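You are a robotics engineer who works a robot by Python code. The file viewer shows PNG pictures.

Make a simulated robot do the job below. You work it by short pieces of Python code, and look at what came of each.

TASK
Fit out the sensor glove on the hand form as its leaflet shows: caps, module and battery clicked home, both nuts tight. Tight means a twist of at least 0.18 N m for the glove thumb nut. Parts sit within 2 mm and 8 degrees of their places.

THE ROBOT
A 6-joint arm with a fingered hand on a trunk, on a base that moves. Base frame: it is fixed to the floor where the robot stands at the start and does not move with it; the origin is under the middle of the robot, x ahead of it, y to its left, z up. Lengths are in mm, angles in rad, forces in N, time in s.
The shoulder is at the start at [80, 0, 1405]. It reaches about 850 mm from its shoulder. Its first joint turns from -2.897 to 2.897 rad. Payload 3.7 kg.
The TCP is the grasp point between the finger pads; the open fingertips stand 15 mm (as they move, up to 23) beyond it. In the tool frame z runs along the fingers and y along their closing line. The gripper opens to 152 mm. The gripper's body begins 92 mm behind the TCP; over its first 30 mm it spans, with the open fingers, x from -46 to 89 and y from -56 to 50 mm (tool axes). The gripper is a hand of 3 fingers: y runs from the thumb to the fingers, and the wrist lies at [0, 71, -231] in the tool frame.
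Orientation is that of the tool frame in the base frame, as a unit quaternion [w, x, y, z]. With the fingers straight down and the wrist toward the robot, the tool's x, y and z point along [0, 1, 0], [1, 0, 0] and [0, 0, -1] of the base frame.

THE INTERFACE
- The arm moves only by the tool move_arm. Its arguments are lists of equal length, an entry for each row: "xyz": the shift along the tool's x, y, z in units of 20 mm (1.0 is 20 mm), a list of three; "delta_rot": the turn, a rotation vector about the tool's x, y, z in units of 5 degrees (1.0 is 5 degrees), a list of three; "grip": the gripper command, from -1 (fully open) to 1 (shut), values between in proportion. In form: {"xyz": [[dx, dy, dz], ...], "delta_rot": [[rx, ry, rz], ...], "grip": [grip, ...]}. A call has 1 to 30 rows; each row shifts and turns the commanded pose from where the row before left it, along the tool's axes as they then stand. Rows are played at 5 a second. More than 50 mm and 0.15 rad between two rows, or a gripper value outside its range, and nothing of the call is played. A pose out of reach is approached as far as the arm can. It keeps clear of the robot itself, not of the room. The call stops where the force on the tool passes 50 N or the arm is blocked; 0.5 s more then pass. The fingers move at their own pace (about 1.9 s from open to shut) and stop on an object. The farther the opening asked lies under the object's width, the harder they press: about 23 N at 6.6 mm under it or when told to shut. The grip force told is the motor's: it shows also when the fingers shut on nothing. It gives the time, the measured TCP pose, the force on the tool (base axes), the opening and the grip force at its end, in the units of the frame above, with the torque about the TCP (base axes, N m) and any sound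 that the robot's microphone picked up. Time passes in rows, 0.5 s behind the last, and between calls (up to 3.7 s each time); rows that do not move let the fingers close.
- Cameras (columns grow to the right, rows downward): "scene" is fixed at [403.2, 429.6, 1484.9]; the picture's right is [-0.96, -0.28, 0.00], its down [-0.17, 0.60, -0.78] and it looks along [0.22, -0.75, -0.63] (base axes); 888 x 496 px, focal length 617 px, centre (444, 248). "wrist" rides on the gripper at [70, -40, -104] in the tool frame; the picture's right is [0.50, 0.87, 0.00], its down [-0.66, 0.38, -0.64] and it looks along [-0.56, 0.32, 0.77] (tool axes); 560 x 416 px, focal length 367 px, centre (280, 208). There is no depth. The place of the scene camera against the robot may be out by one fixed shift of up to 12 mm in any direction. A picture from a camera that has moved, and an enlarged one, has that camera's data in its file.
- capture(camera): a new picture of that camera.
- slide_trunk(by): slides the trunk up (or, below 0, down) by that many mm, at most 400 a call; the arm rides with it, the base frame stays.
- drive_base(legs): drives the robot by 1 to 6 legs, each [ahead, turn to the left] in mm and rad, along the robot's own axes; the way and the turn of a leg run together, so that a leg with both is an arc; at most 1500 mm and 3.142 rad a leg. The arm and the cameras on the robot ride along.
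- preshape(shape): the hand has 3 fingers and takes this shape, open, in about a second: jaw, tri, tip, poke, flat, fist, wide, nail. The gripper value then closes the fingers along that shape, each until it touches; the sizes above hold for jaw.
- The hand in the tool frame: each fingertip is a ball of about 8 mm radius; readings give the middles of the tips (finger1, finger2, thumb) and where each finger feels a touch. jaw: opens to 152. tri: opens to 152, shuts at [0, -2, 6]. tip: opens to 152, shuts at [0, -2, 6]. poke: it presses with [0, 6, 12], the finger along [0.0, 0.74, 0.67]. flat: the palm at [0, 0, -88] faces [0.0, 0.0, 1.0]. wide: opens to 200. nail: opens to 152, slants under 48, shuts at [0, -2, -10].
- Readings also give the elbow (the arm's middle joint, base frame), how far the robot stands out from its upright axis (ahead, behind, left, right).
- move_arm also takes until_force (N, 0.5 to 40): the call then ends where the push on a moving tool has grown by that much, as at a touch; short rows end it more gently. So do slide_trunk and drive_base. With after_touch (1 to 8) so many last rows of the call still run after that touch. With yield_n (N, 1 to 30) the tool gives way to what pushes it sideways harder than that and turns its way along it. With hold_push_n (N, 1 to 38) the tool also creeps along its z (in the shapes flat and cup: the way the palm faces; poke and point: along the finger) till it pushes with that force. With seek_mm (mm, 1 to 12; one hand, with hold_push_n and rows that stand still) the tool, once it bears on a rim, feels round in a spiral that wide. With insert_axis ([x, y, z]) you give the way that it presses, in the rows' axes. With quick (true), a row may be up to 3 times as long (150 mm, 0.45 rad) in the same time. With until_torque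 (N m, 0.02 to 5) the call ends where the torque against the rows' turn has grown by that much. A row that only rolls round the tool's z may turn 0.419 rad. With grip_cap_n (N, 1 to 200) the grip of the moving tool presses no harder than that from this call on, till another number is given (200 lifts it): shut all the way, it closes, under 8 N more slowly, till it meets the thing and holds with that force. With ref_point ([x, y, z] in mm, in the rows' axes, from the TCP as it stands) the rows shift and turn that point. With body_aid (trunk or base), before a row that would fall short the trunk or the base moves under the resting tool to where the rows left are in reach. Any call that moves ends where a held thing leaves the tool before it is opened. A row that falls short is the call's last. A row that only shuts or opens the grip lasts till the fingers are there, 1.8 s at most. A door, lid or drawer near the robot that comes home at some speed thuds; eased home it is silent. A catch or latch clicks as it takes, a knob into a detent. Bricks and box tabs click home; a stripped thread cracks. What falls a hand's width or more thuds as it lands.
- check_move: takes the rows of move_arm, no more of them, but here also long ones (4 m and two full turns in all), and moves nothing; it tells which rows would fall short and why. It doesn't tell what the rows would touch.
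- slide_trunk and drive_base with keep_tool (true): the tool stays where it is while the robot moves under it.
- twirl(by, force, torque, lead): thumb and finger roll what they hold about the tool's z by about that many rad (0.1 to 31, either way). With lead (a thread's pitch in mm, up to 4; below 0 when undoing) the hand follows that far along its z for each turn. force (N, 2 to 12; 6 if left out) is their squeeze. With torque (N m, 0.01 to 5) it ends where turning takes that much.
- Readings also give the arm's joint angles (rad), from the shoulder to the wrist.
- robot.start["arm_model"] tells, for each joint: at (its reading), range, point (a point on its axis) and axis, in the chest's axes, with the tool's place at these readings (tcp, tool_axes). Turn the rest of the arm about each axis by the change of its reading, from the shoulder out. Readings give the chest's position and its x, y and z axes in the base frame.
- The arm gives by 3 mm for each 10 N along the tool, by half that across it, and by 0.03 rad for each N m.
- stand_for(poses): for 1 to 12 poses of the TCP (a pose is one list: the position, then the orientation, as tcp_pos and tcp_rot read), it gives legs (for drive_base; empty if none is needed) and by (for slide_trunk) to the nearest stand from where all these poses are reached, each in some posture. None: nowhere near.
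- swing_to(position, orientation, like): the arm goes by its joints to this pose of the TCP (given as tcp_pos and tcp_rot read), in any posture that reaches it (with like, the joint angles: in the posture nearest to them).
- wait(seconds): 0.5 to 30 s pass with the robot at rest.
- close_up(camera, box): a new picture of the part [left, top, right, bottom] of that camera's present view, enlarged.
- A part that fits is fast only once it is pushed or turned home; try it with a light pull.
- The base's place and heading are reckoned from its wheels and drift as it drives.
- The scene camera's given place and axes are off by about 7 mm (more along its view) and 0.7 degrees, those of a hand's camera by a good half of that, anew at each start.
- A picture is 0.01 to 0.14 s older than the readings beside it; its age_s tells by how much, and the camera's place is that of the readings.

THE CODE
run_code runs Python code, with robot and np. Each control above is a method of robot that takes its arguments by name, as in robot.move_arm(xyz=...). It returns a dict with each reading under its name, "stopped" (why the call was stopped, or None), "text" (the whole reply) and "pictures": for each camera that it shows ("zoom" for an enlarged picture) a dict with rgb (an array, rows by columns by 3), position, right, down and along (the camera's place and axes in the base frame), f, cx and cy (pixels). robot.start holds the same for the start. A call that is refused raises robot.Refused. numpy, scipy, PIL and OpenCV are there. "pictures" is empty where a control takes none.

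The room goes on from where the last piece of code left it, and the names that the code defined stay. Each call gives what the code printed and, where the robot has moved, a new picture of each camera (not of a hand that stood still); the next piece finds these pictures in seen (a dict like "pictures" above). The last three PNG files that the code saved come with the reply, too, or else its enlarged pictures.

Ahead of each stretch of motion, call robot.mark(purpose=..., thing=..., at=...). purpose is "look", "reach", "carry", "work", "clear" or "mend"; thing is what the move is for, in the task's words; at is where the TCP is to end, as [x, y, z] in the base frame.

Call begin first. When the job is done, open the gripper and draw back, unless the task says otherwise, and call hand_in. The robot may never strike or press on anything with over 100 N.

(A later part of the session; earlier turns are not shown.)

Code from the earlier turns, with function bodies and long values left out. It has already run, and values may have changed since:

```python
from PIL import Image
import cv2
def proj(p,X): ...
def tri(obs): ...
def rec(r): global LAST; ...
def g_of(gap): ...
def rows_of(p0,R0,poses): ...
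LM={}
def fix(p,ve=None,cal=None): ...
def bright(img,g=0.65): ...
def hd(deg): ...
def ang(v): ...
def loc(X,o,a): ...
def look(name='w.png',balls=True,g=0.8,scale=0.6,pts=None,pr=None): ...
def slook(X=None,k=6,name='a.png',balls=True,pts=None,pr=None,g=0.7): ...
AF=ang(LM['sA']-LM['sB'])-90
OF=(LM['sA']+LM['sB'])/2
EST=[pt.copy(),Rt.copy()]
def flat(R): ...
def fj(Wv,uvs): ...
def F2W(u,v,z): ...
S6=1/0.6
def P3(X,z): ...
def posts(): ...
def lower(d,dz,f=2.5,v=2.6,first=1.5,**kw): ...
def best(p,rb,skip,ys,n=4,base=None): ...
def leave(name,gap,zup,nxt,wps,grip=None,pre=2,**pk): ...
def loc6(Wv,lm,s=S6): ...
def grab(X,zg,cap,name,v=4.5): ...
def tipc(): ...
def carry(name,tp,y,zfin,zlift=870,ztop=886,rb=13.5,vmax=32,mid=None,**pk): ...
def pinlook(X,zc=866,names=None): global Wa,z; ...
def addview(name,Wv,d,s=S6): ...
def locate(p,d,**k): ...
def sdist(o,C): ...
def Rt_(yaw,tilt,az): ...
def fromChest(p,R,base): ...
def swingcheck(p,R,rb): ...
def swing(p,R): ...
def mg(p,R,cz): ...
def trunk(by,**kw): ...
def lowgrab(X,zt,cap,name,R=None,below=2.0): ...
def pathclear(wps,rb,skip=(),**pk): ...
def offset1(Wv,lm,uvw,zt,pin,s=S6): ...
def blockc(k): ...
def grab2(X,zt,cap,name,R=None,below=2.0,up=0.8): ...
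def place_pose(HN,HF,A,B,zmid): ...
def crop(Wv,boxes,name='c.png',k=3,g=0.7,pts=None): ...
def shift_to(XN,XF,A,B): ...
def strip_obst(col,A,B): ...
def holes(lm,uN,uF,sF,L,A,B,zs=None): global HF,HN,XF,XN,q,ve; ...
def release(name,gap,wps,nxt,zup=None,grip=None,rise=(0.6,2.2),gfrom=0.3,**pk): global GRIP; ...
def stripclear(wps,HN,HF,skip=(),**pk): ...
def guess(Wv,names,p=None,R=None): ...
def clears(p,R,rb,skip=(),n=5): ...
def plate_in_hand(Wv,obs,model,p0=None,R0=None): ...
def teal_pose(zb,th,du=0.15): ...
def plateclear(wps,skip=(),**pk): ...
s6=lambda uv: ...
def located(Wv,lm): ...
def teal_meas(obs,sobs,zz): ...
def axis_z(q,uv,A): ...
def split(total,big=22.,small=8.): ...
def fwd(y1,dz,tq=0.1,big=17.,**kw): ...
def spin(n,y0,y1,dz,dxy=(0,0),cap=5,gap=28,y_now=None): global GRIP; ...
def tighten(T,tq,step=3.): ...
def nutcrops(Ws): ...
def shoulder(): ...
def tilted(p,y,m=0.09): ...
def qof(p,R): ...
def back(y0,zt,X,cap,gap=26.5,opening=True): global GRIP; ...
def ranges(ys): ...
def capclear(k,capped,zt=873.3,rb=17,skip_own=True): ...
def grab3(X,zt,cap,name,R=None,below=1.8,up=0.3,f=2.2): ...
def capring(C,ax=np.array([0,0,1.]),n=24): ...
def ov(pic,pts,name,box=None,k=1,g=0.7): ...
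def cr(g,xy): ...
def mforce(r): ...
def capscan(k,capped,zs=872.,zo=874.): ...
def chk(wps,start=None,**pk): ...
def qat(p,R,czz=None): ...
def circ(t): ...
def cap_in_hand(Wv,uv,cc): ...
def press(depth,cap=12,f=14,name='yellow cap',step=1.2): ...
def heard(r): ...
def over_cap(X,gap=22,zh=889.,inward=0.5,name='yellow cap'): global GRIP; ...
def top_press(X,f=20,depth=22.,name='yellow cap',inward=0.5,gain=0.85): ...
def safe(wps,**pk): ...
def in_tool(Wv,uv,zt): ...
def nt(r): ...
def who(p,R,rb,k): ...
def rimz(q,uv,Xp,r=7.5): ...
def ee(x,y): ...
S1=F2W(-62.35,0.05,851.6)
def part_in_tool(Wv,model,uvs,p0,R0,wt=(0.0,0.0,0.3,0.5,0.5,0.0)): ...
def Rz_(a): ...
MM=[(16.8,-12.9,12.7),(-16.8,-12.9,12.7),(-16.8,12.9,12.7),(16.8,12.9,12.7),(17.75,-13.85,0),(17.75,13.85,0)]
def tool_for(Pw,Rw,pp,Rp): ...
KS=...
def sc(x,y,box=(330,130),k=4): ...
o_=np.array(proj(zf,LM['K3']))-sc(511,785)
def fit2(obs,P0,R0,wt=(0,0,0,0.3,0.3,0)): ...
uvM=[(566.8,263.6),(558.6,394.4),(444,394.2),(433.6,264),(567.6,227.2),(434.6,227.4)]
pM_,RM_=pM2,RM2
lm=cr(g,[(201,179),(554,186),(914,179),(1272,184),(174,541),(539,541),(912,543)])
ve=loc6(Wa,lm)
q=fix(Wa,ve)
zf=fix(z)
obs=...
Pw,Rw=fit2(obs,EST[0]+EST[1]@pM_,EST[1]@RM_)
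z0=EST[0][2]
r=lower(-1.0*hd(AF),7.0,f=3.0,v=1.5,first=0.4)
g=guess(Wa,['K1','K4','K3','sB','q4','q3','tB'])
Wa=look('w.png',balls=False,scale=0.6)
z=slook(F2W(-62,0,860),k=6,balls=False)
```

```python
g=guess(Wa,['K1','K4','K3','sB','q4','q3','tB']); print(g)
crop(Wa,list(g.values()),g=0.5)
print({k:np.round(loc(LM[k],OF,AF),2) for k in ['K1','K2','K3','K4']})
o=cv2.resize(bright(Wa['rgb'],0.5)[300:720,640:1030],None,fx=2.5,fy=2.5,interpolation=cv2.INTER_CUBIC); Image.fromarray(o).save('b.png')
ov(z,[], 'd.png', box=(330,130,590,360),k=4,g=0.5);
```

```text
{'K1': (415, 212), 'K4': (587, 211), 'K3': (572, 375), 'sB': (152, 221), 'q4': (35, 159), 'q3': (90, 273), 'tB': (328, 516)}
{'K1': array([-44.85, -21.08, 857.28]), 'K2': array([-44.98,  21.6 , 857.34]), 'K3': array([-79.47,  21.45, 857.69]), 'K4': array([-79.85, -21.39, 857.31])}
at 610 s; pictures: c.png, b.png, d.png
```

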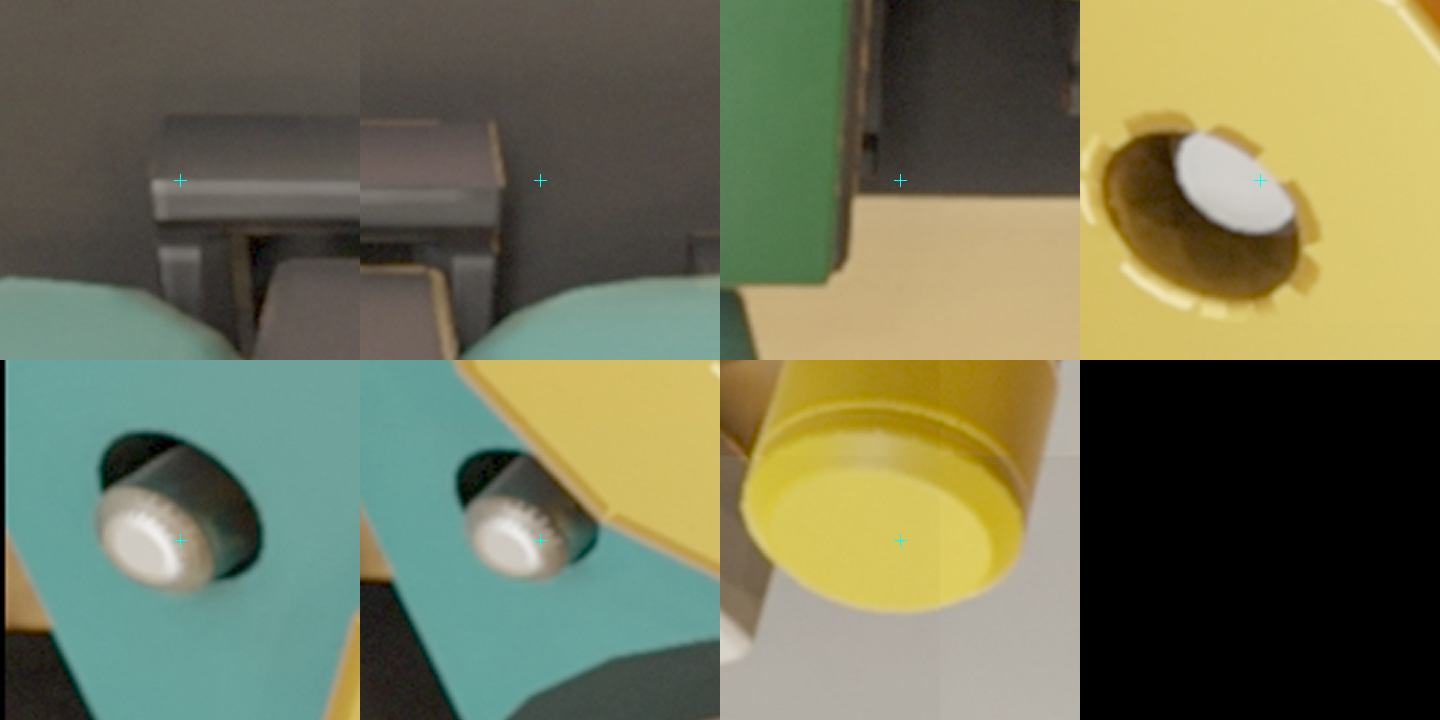

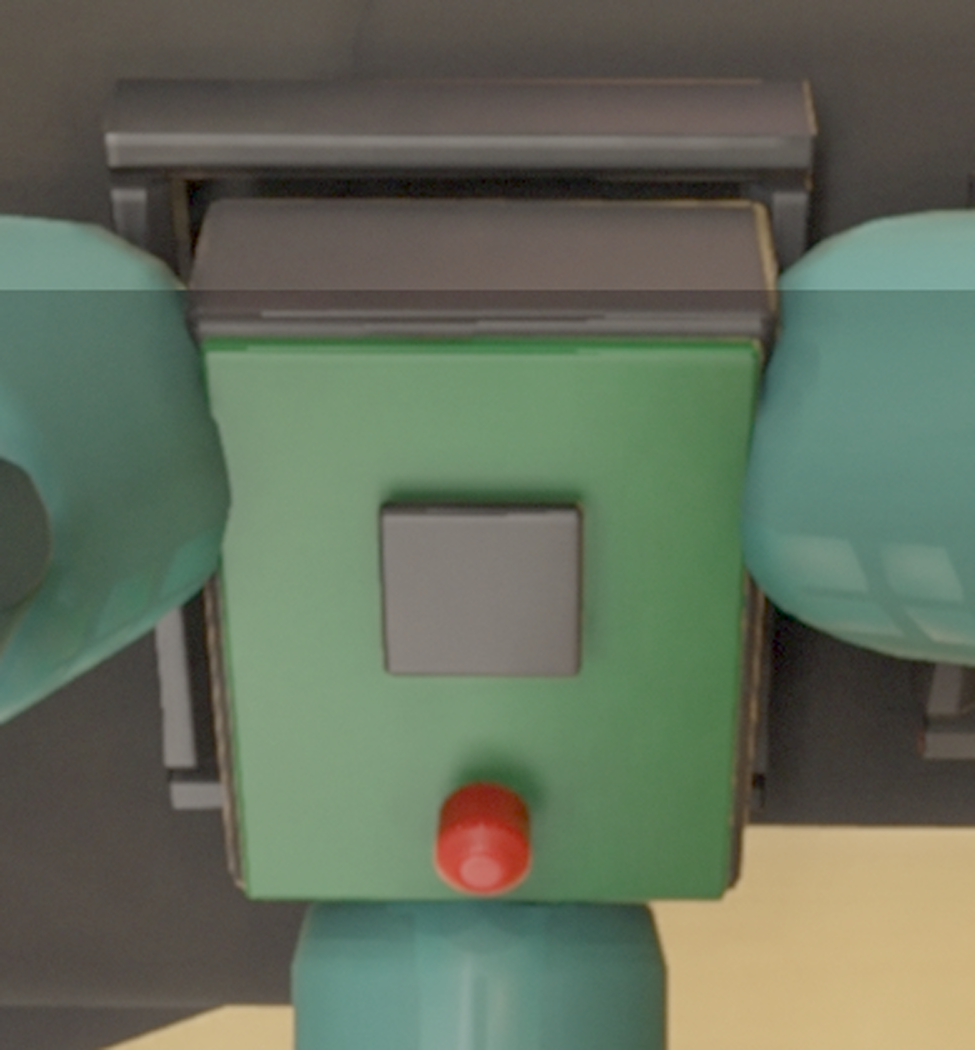

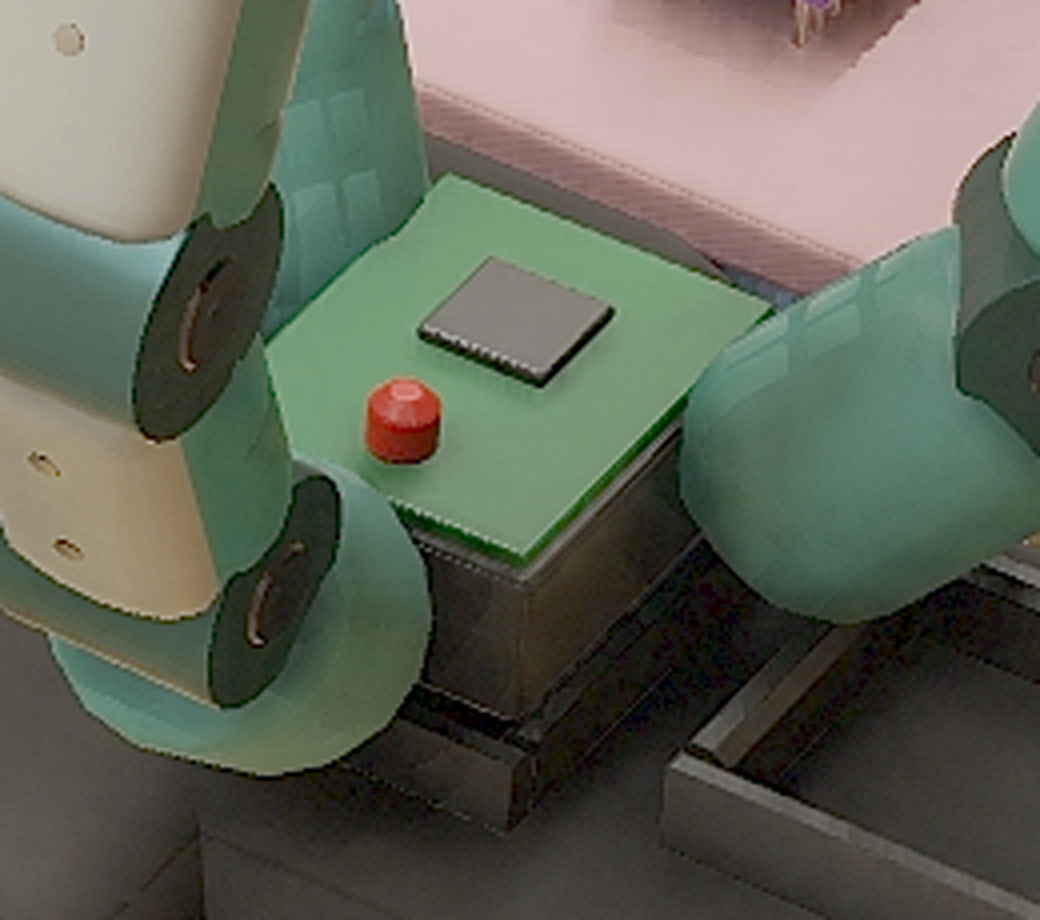

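```python
lm=cr(g,[(152,181),(503,188),(875,177),(1235,184),(141,546),(507,545),(880,537)])
ve=loc6(Wa,lm); q=fix(Wa,ve)
def bp(x,y): return np.array([640+(x+0.5)/2.5,300+(y+0.5)/2.5])
uvw=[bp(760,345),bp(724,898),bp(247,897),bp(204,346),bp(762,203),bp(210,203)]
print(np.array(uvw)/S6, uvM)
P0=EST[0]+EST[1]@pM_; R0=EST[1]@RM_
zf=fix(z)
obs=[(q,m,u,0.6) for m,u in zip(MM,uvw)]
Pm,Rm_=fit2(obs,P0,R0)
print(loc(Pm,OF,AF), ang(Rm_[:,0]) if True else 0, Rm_[:,2])
for i in range(6): print(i, loc(Pm+Rm_@np.array(MM[i]),OF,AF), (np.array(proj(zf,Pm+Rm_@np.array(MM[i])))-[330,130])*4)
print(loc(Pm+Rm_@np.array((-17.5,-13.6,0)),OF,AF),(np.array(proj(zf,Pm+Rm_@np.array((-17.5,-13.6,0))))-[330,130])*4)
for k in ['K1','K2','K3','K4']: print(k,(np.array(proj(zf,LM[k]))-[330,130])*4)
print(o_)
```

```text
locate worst px 2.2
tool [ 523.87 -348.09  873.37] yaw 130.50 [ 0.38 -0.01] | est was [ 1.28 -0.17 -0.13] 130.43 [ 0.39 -0.25]
[[566.52 262.92]
 [557.88 395.64]
 [443.4  395.4 ]
 [433.08 263.16]
 [567.   228.84]
 [434.52 228.84]] [(566.8, 263.6), (558.6, 394.4), (444, 394.2), (433.6, 264), (567.6, 227.2), (434.6, 227.4)]
res [-0.1  0.2  0.2 -0.   0.1 -0.2  0.2 -0.3  0.2  0.2 -0.6  0.1] dv [ 0.34  0.53 -0.33  1.15 -0.8  -0.14]
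[-63.58   0.7  856.98] -109.05580064945964 [-0.01 -0.03  1.  ]
0 [-76.43 -16.45 869.25] [774.58 318.96]
1 [-76.5   17.14 870.13] [524.63 561.11]
2 [-50.7   17.19 870.1 ] [189.41 420.69]
3 [-50.63 -16.39 869.22] [443.74 184.36]
4 [-77.39 -17.07 856.53] [774.82 467.41]
5 [-49.69 -17.01 856.5 ] [422.68 322.33]
[-77.22  18.17 857.45] [511.17 721.75]
K1 [393.09 259.2 ]
K2 [ 70.43 571.87]
K3 [515.75 756.98]
K4 [838.85 439.68]
[-0.14 -1.73]
at 610 s; pictures: none, as the robot has not moved
```

```python
d=F2W(0.9,-0.35,0)-F2W(0,0,0); print(d)
robot.mark(purpose='carry',thing='module',at=[float(EST[0][0]+d[0]),float(EST[0][1]+d[1]),871.6])
r=lower(d[:2],2.6,f=3.0,v=3.0,first=0.2)
print(heard(r), EST)
Wa=look('w.png',balls=False,scale=0.6)
z=slook(F2W(-62,0,860),k=6,balls=False)
o=cv2.resize(bright(Wa['rgb'],0.5)[300:720,640:1030],None,fx=2.5,fy=2.5,interpolation=cv2.INTER_CUBIC); Image.fromarray(o).save('b.png')
ov(z,[], 'd.png', box=(330,130,590,360),k=4,g=0.5);
```

```text
[ 0.74 -0.63  0.  ]
rows 2 min margin 0.30 at 0 max jump 0.01 q_end [ 1.1  -0.03  0.    1.61  0.29 -0.93  2.69]
t 611.4 p [522.4, -348.1, 873.8] yaw 130.5 F [0.7, -0.5, 0.7] M [-0.01, 0.01, -0.03] gap 29.5 ff 8.3 tips [[20.4, 11.9, 6.7], [-17.3, 11.0, 5.2], [0.0, -23.5, 5.8]]
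   > touch: [[17.3, 7.5, 5.8], [-12.9, 6.6, 5.1], [3.2, -18.1, 6.1]]
   > stopped in row 2: the force on the tool changed by as much as was asked; the commanded pose now lies on the row's line, as far along as the tool got
   read-est [-0.76 -0.49 -0.27] [-0.53 -0.18 -0.01]
[] [array([ 523.44, -347.83,  873.77]), array([[-0.76, -0.65,  0.01],
       [-0.65,  0.76, -0.  ],
       [-0.  , -0.01, -1.  ]])]
at 611 s; pictures: scene, wrist, a.png, b.png, d.png
```

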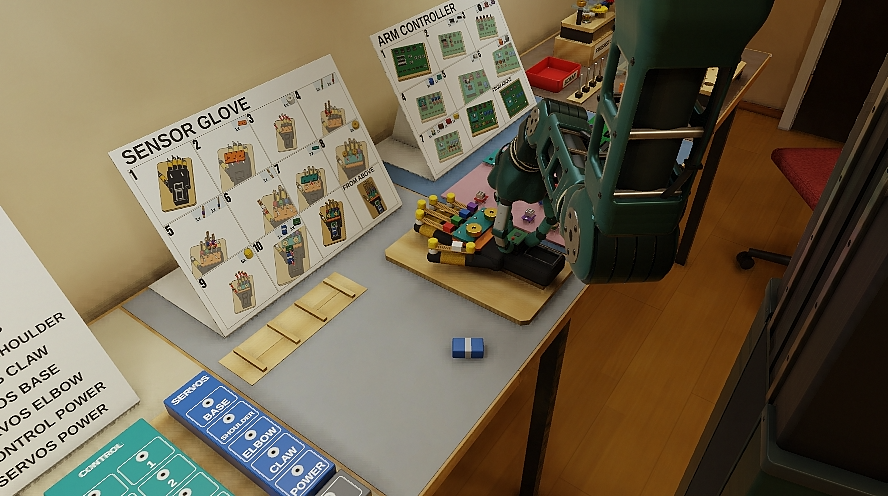

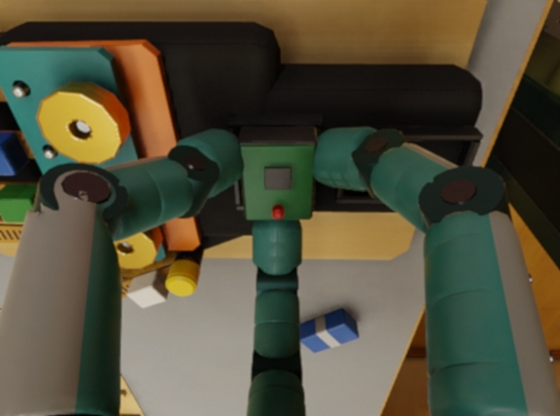

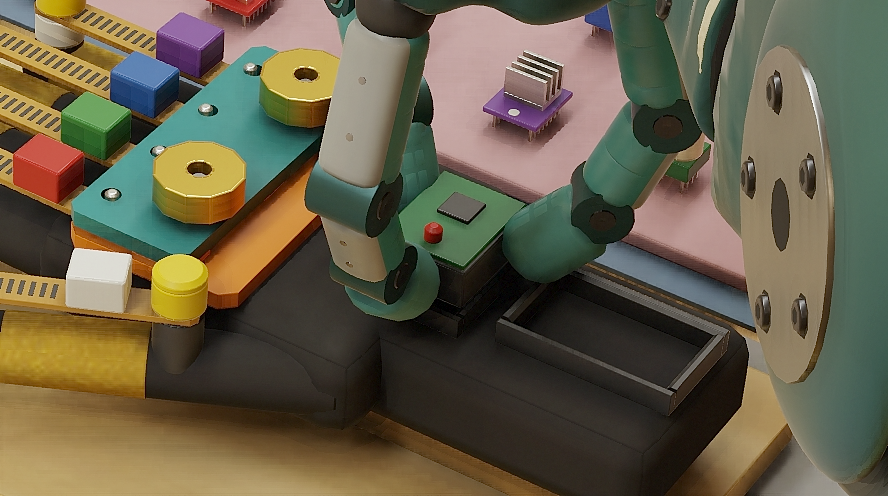

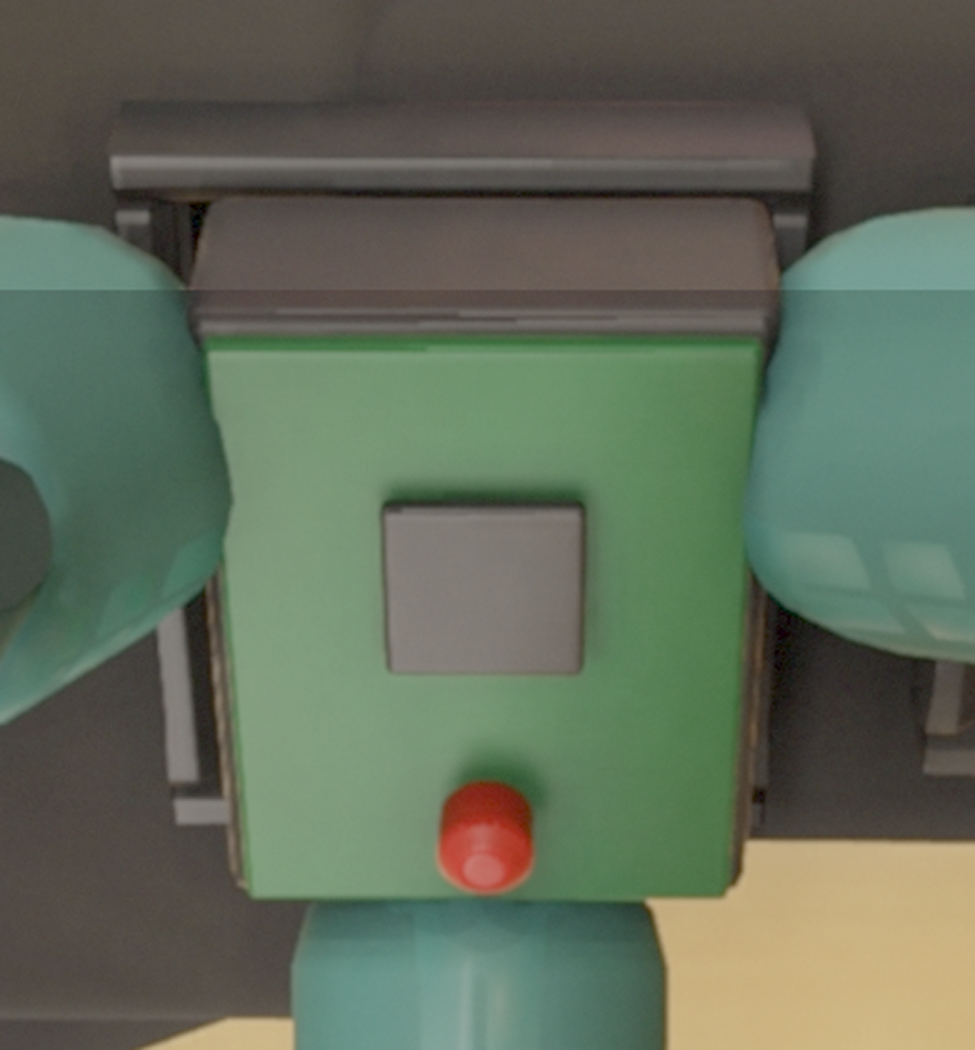

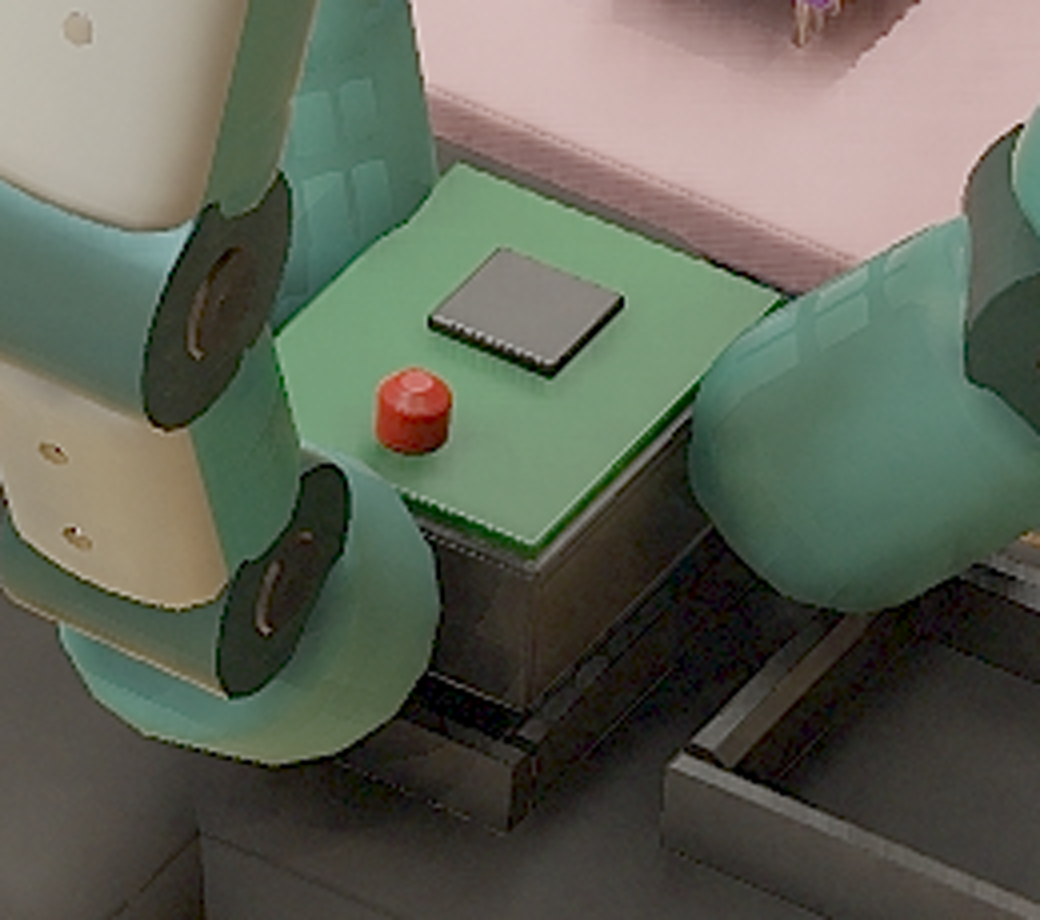

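```python
d=F2W(1.3,0.4,0)-F2W(0,0,0); print(d)
robot.mark(purpose='carry',thing='module',at=[float(EST[0][0]+d[0]),float(EST[0][1]+d[1]),871.6])
R=EST[1]; d1=d@R; dz=np.array([0,0,-1.0])@R
xyz=[list(d1/20),[0,0,0],list(dz*1.1/20),list(dz*1.1/20)]
r=rec(robot.move_arm(xyz=xyz,delta_rot=[[0,0,0]]*4,grip=[1]*4,until_force=5))
EST[0]=EST[0]+d-[0,0,2.2]
print(heard(r), EST)
def views():
    global Wa,z
    Wa=look('w.png',balls=False,scale=0.6)
    z=slook(F2W(-62,0,860),k=6,balls=False)
    o=cv2.resize(bright(Wa['rgb'],0.5)[300:720,640:1030],None,fx=2.5,fy=2.5,interpolation=cv2.INTER_CUBIC); Image.fromarray(o).save('b.png')
    ov(z,[], 'd.png', box=(330,130,590,360),k=4,g=0.5)
views()
```

```text
[ 1.36 -0.05  0.  ]
t 612.7 p [523.9, -349.2, 873.3] yaw 130.4 F [0.0, 1.0, 4.8] M [-0.02, 0.11, 0.0] gap 29.5 ff 7.9 tips [[19.1, 10.8, 5.3], [-17.3, 11.0, 5.2], [0.0, -23.5, 5.8]]
   > touch: [[18.0, 7.1, 9.0], [-13.1, 7.3, 4.4], [2.4, -18.4, 5.6]]
[] [array([ 524.8 , -347.88,  871.57]), array([[-0.76, -0.65,  0.01],
       [-0.65,  0.76, -0.  ],
       [-0.  , -0.01, -1.  ]])]
at 613 s; pictures: scene, wrist, a.png, b.png, d.png
```

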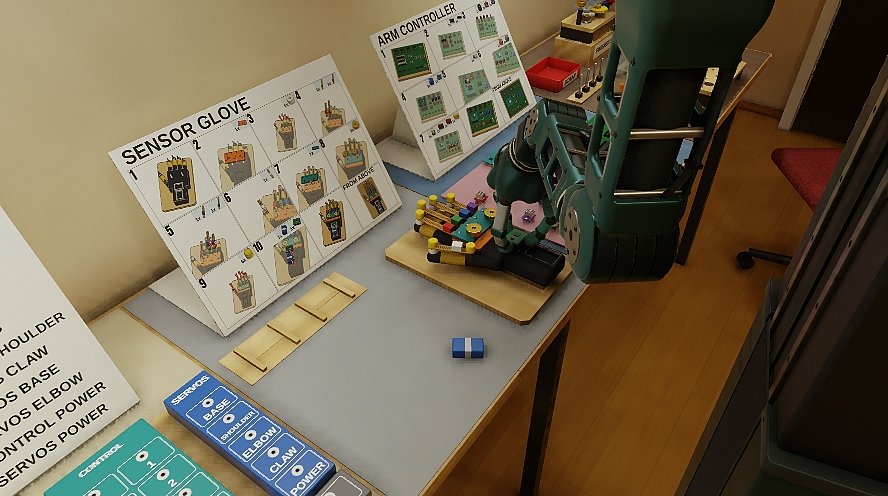

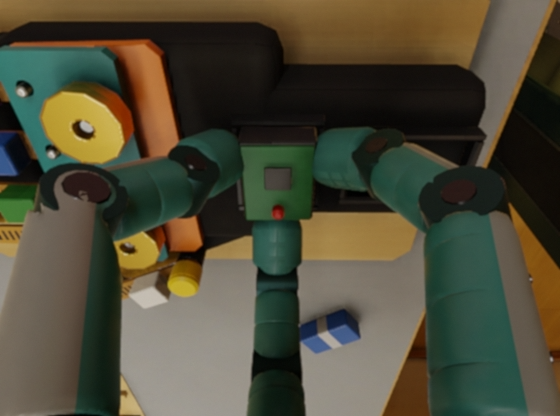

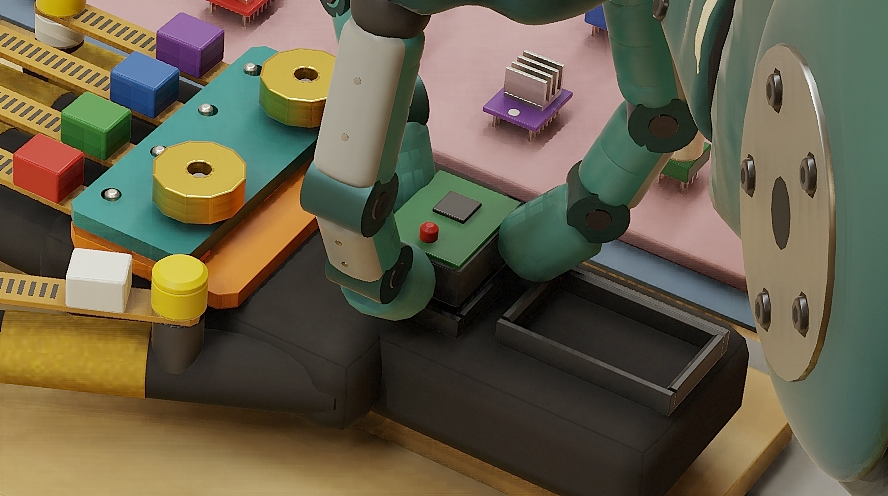

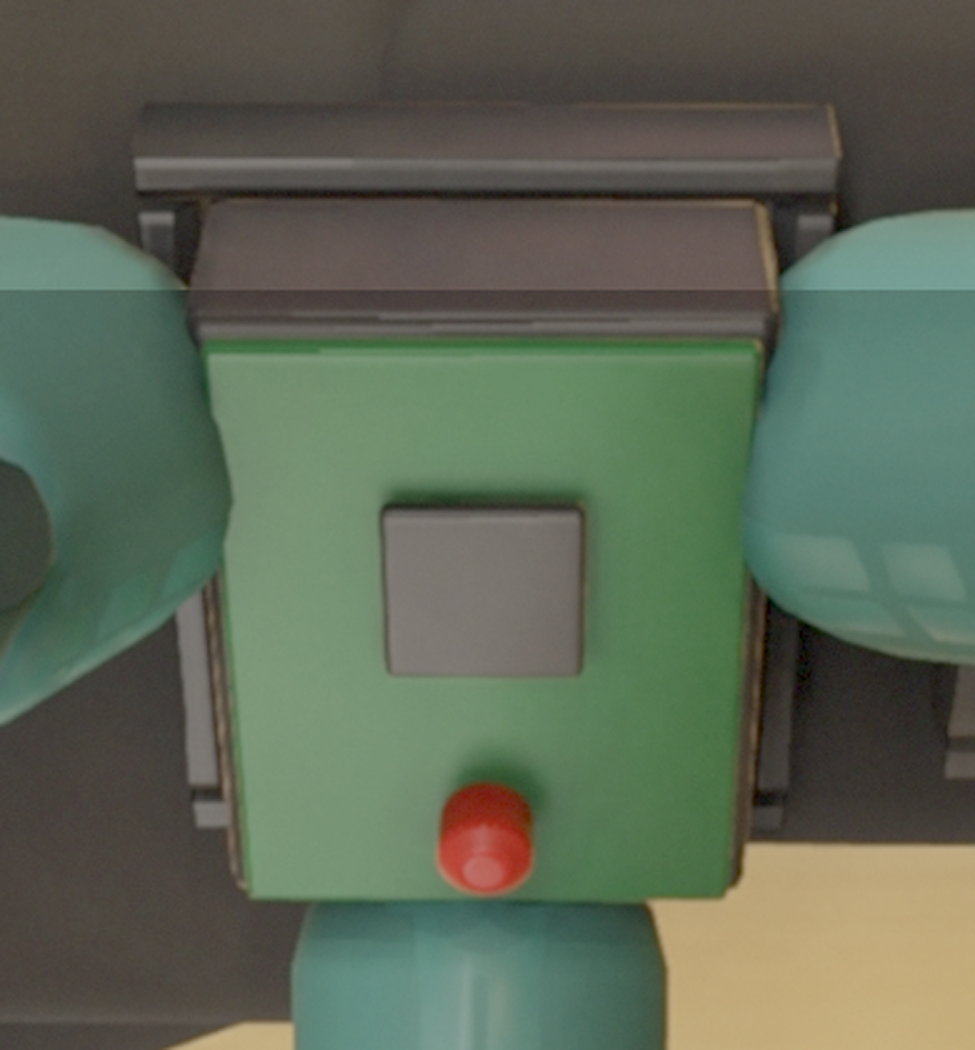

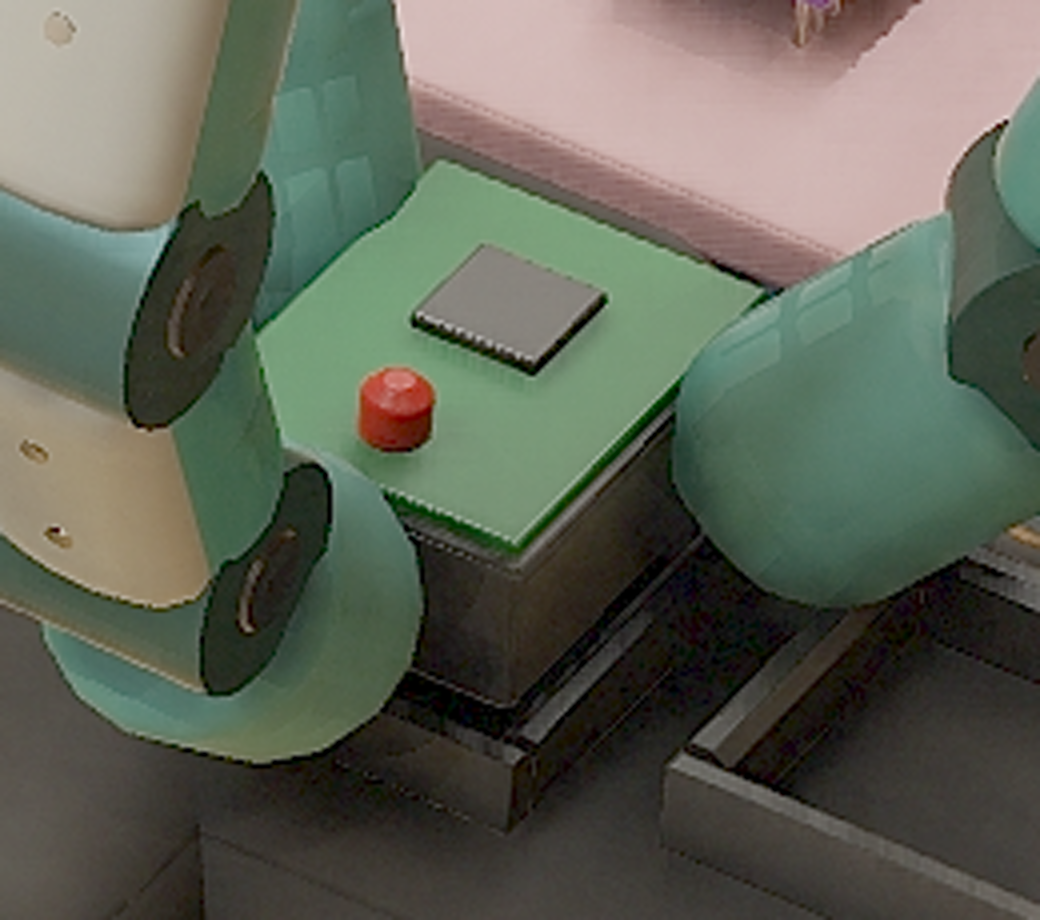

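```python
EST[0]=np.array([524.9,-348.6,871.9])
d=F2W(0.0,0.5,0)-F2W(0,0,0)
robot.mark(purpose='clear',thing='module',at=[float(EST[0][0]+d[0]),float(EST[0][1]+d[1]),873.5])
R=EST[1]; d1=(d+[0,0,1.5])@R
r=rec(robot.move_arm(xyz=[list(d1/20),[0,0,0],[0,0,0]],delta_rot=[[0,0,0]]*3,grip=[1,g_of(37),g_of(37)])); GRIP=g_of(37)
EST[0]=EST[0]+d+[0,0,1.5]
print(heard(r), EST)
views()
```

```text
t 614.1 p [524.9, -349.1, 873.5] yaw 130.3 F [0.0, -0.1, -0.2] M [-0.02, -0.02, -0.02] gap 35.8 ff 0.1 tips [[23.0, 12.4, 5.9], [-22.3, 13.0, 5.6], [-0.2, -26.4, 6.0]]
   > mean force: [0.07, -0.13, 0.35]
[] [array([ 525.06, -348.13,  873.4 ]), array([[-0.76, -0.65,  0.01],
       [-0.65,  0.76, -0.  ],
       [-0.  , -0.01, -1.  ]])]
at 614 s; pictures: scene, wrist, a.png, b.png, d.png
```

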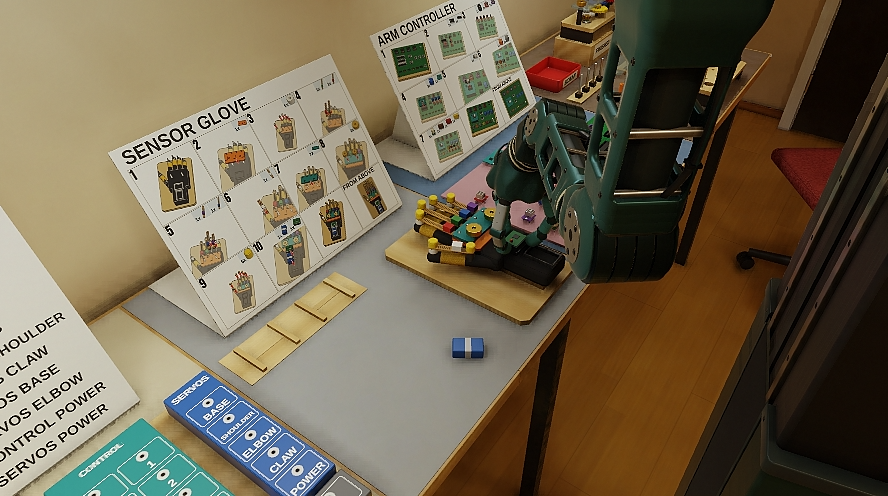

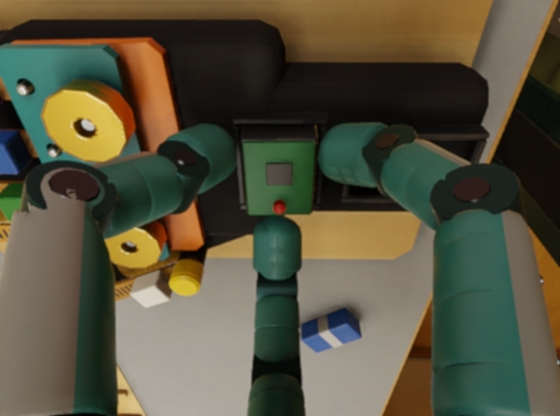

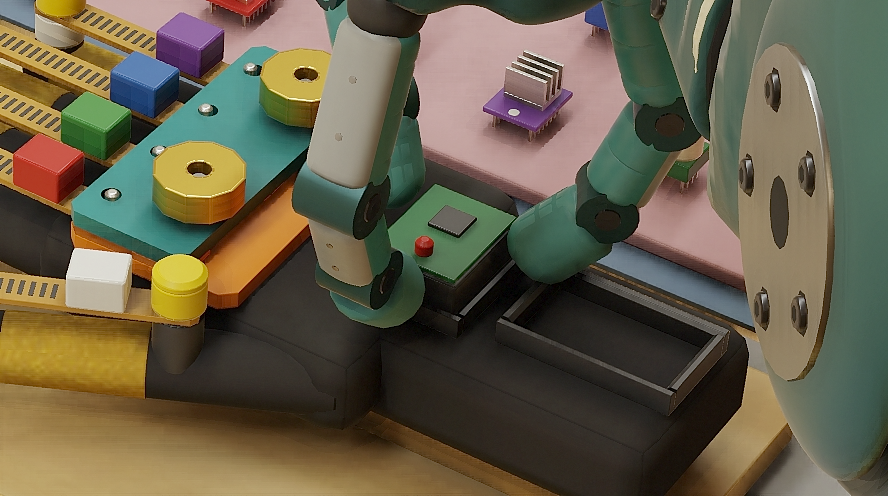

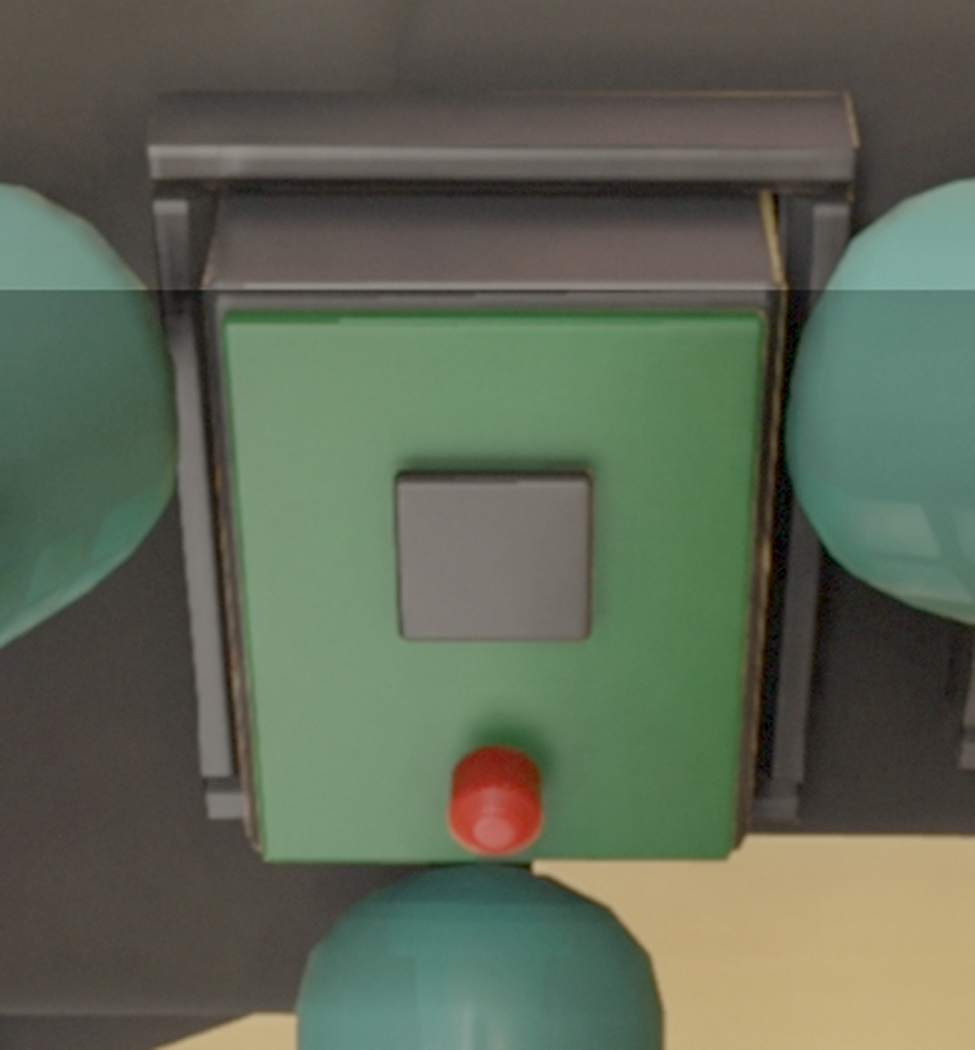

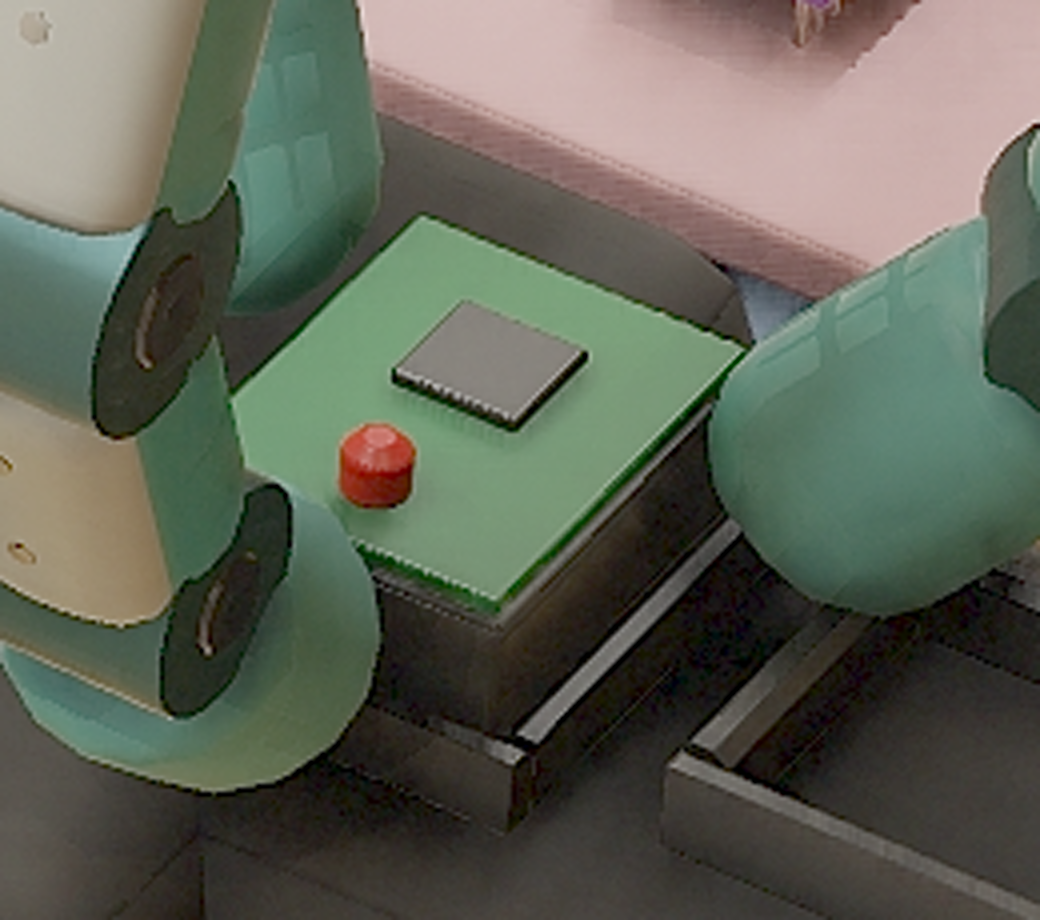

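```python
g=guess(Wa,['K1','K4','K3','K2','sB','q4','q3','tB']); print(g)
crop(Wa,list(g.values()),g=0.5)
```

```text
{'K1': (414, 211), 'K4': (587, 210), 'K3': (571, 374), 'K2': (430, 373), 'sB': (152, 220), 'q4': (34, 158), 'q3': (90, 272), 'tB': (328, 515)}
at 614 s; pictures: c.png
```

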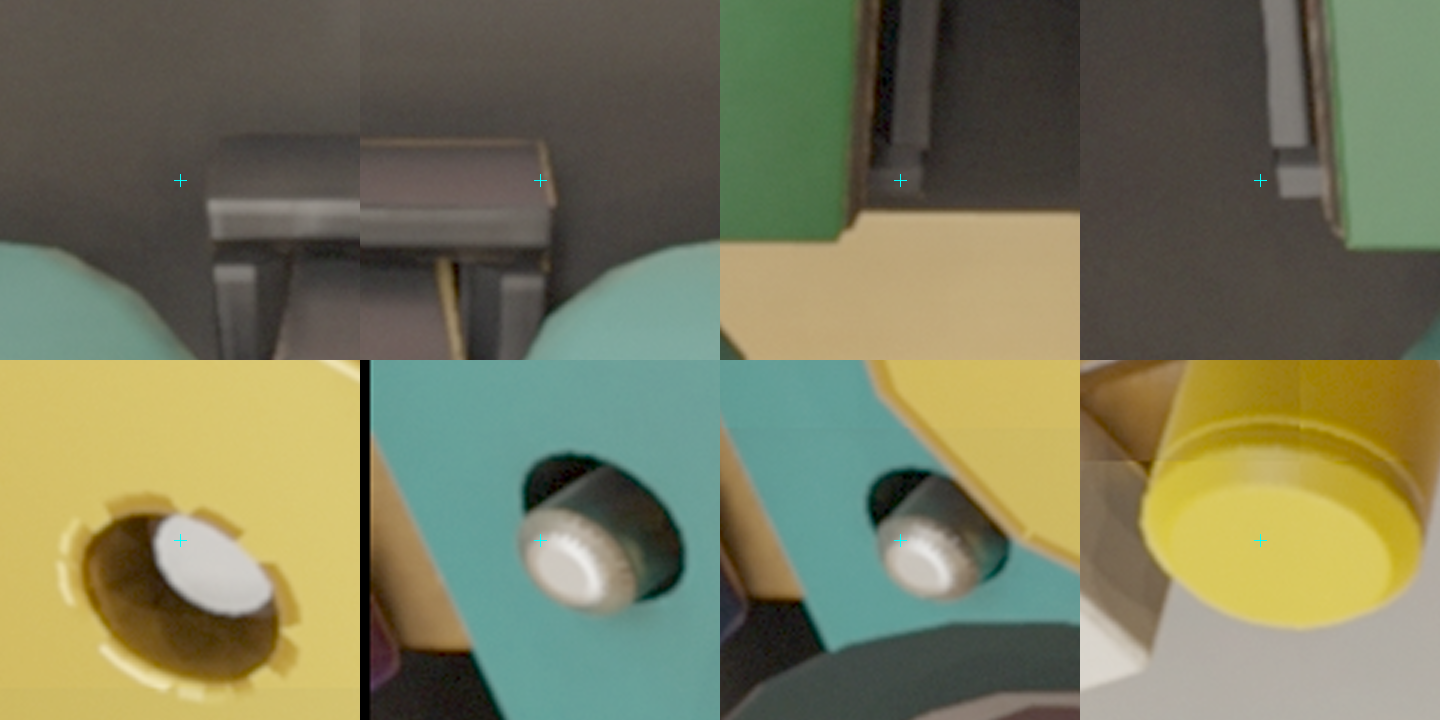

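```python
lm=cr(g,[(207,201),(555,208),(922,196),(1279,197),(213,564),(564,568),(919,564),(1279,553)])
ve=loc6(Wa,lm); q=fix(Wa,ve); zf=fix(z)
uvw=[bp(763,318),bp(730,858),bp(265,861),bp(225,322)]
obs=[(q,m,u,0.6) for m,u in zip(MM,uvw)]+[(zf,MM[3],sc(421,215)+o_,1.0),(zf,MM[0],sc(747,349)+o_,1.0),(zf,MM[1],sc(497,599)+o_,1.0)]
Pm,Rm_=fit2(obs,F2W(-62.3,0,853),Rm_)
print(loc(Pm,OF,AF), ang(Rm_[:,0]), Rm_[:,2])
for nm,uw,us in [('chip',bp(494,558),sc(490,361)),('led',bp(492,830),sc(379,435))]:
    X_=tri([(q,uw),(zf,us+o_)]); print(nm,X_, loc(X_[0] if isinstance(X_,tuple) else X_,OF,AF))
MOD_before=(Pm.copy(),Rm_.copy(),z)
```

```text
locate worst px 2.1
tool [ 525.65 -349.21  873.  ] yaw 130.49 [ 0.43 -0.05] | est was [-0.59  1.08  0.4 ] 130.47 [ 0.4  -0.18]
res [ 0.3  0.5  0.   0.5 -0.8 -0.1 -1.5 -0.1  0.1  0.1  1.1  0.6  1.2  0.6] dv [ 0.44  0.09  0.6  -1.13  0.07  0.13]
[-61.91   0.23 853.6 ] -108.91637799700713 [-0.01 -0.01  1.  ]
chip (array([ 522.49, -354.74,  867.45]), [np.float64(0.11416721687481712), np.float64(0.11416721687511722)]) [-61.89  -3.89 867.45]
led (array([ 527.5 , -340.54,  870.67]), [np.float64(0.06881136721810947), np.float64(0.06881136721813264)]) [-61.83  11.17 870.67]
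at 614 s; pictures: none, as the robot has not moved
```

```python
XP=F2W(-62.1,-8.6,0)
robot.mark(purpose='reach',thing='module',at=[float(XP[0]),float(XP[1]),889.5])
T=P3(XP,889.5); R=flat(EST[1]); p0=EST[0].copy()
poses=[(p0+(T-p0)*[s,s,t],R) for s,t in ((0.0,0.3),(0.1,0.72),(0.55,1.0),(1,1))]+[(T,R)]
xyz,rot=rows_of(EST[0],EST[1],poses)
print(robot.check_move(xyz=xyz,delta_rot=rot,grip=[GRIP]*3+[1,1])['text'][:200])
r=rec(robot.move_arm(xyz=xyz,delta_rot=rot,grip=[GRIP]*4+[1],grip_cap_n=20)); GRIP=1; EST[0],EST[1]=T,R
views()
g=guess(Wa,['K1','K4','sB','q4','q3','tB']); print(g)
crop(Wa,list(g.values()),g=0.5)
Wa=look('w.png',balls=True,scale=0.6)
```

```text
every row is in reach
fingertips at the last pose, as now bent (base frame): [[494.0, -364.0, 883.0], [528.0, -335.0, 883.0], [537.0, -379.0, 884.0]]
t 617.1 p [521.3, -359.1, 889.4] yaw 130.2 F [-0.6, 0.6, -0.1] M [-0.02, -0.01, -0.05] gap 0.2 ff 19.4 tips [[6.7, 3.4, 6.7], [-6.1, 3.7, 8.1], [0.9, -7.0, 7.1]]
{'K1': (423, 227), 'K4': (573, 226), 'sB': (199, 237), 'q4': (97, 184), 'q3': (139, 281), 'tB': (344, 498)}
at 617 s; pictures: scene, wrist, d.png, c.png, w.png
```

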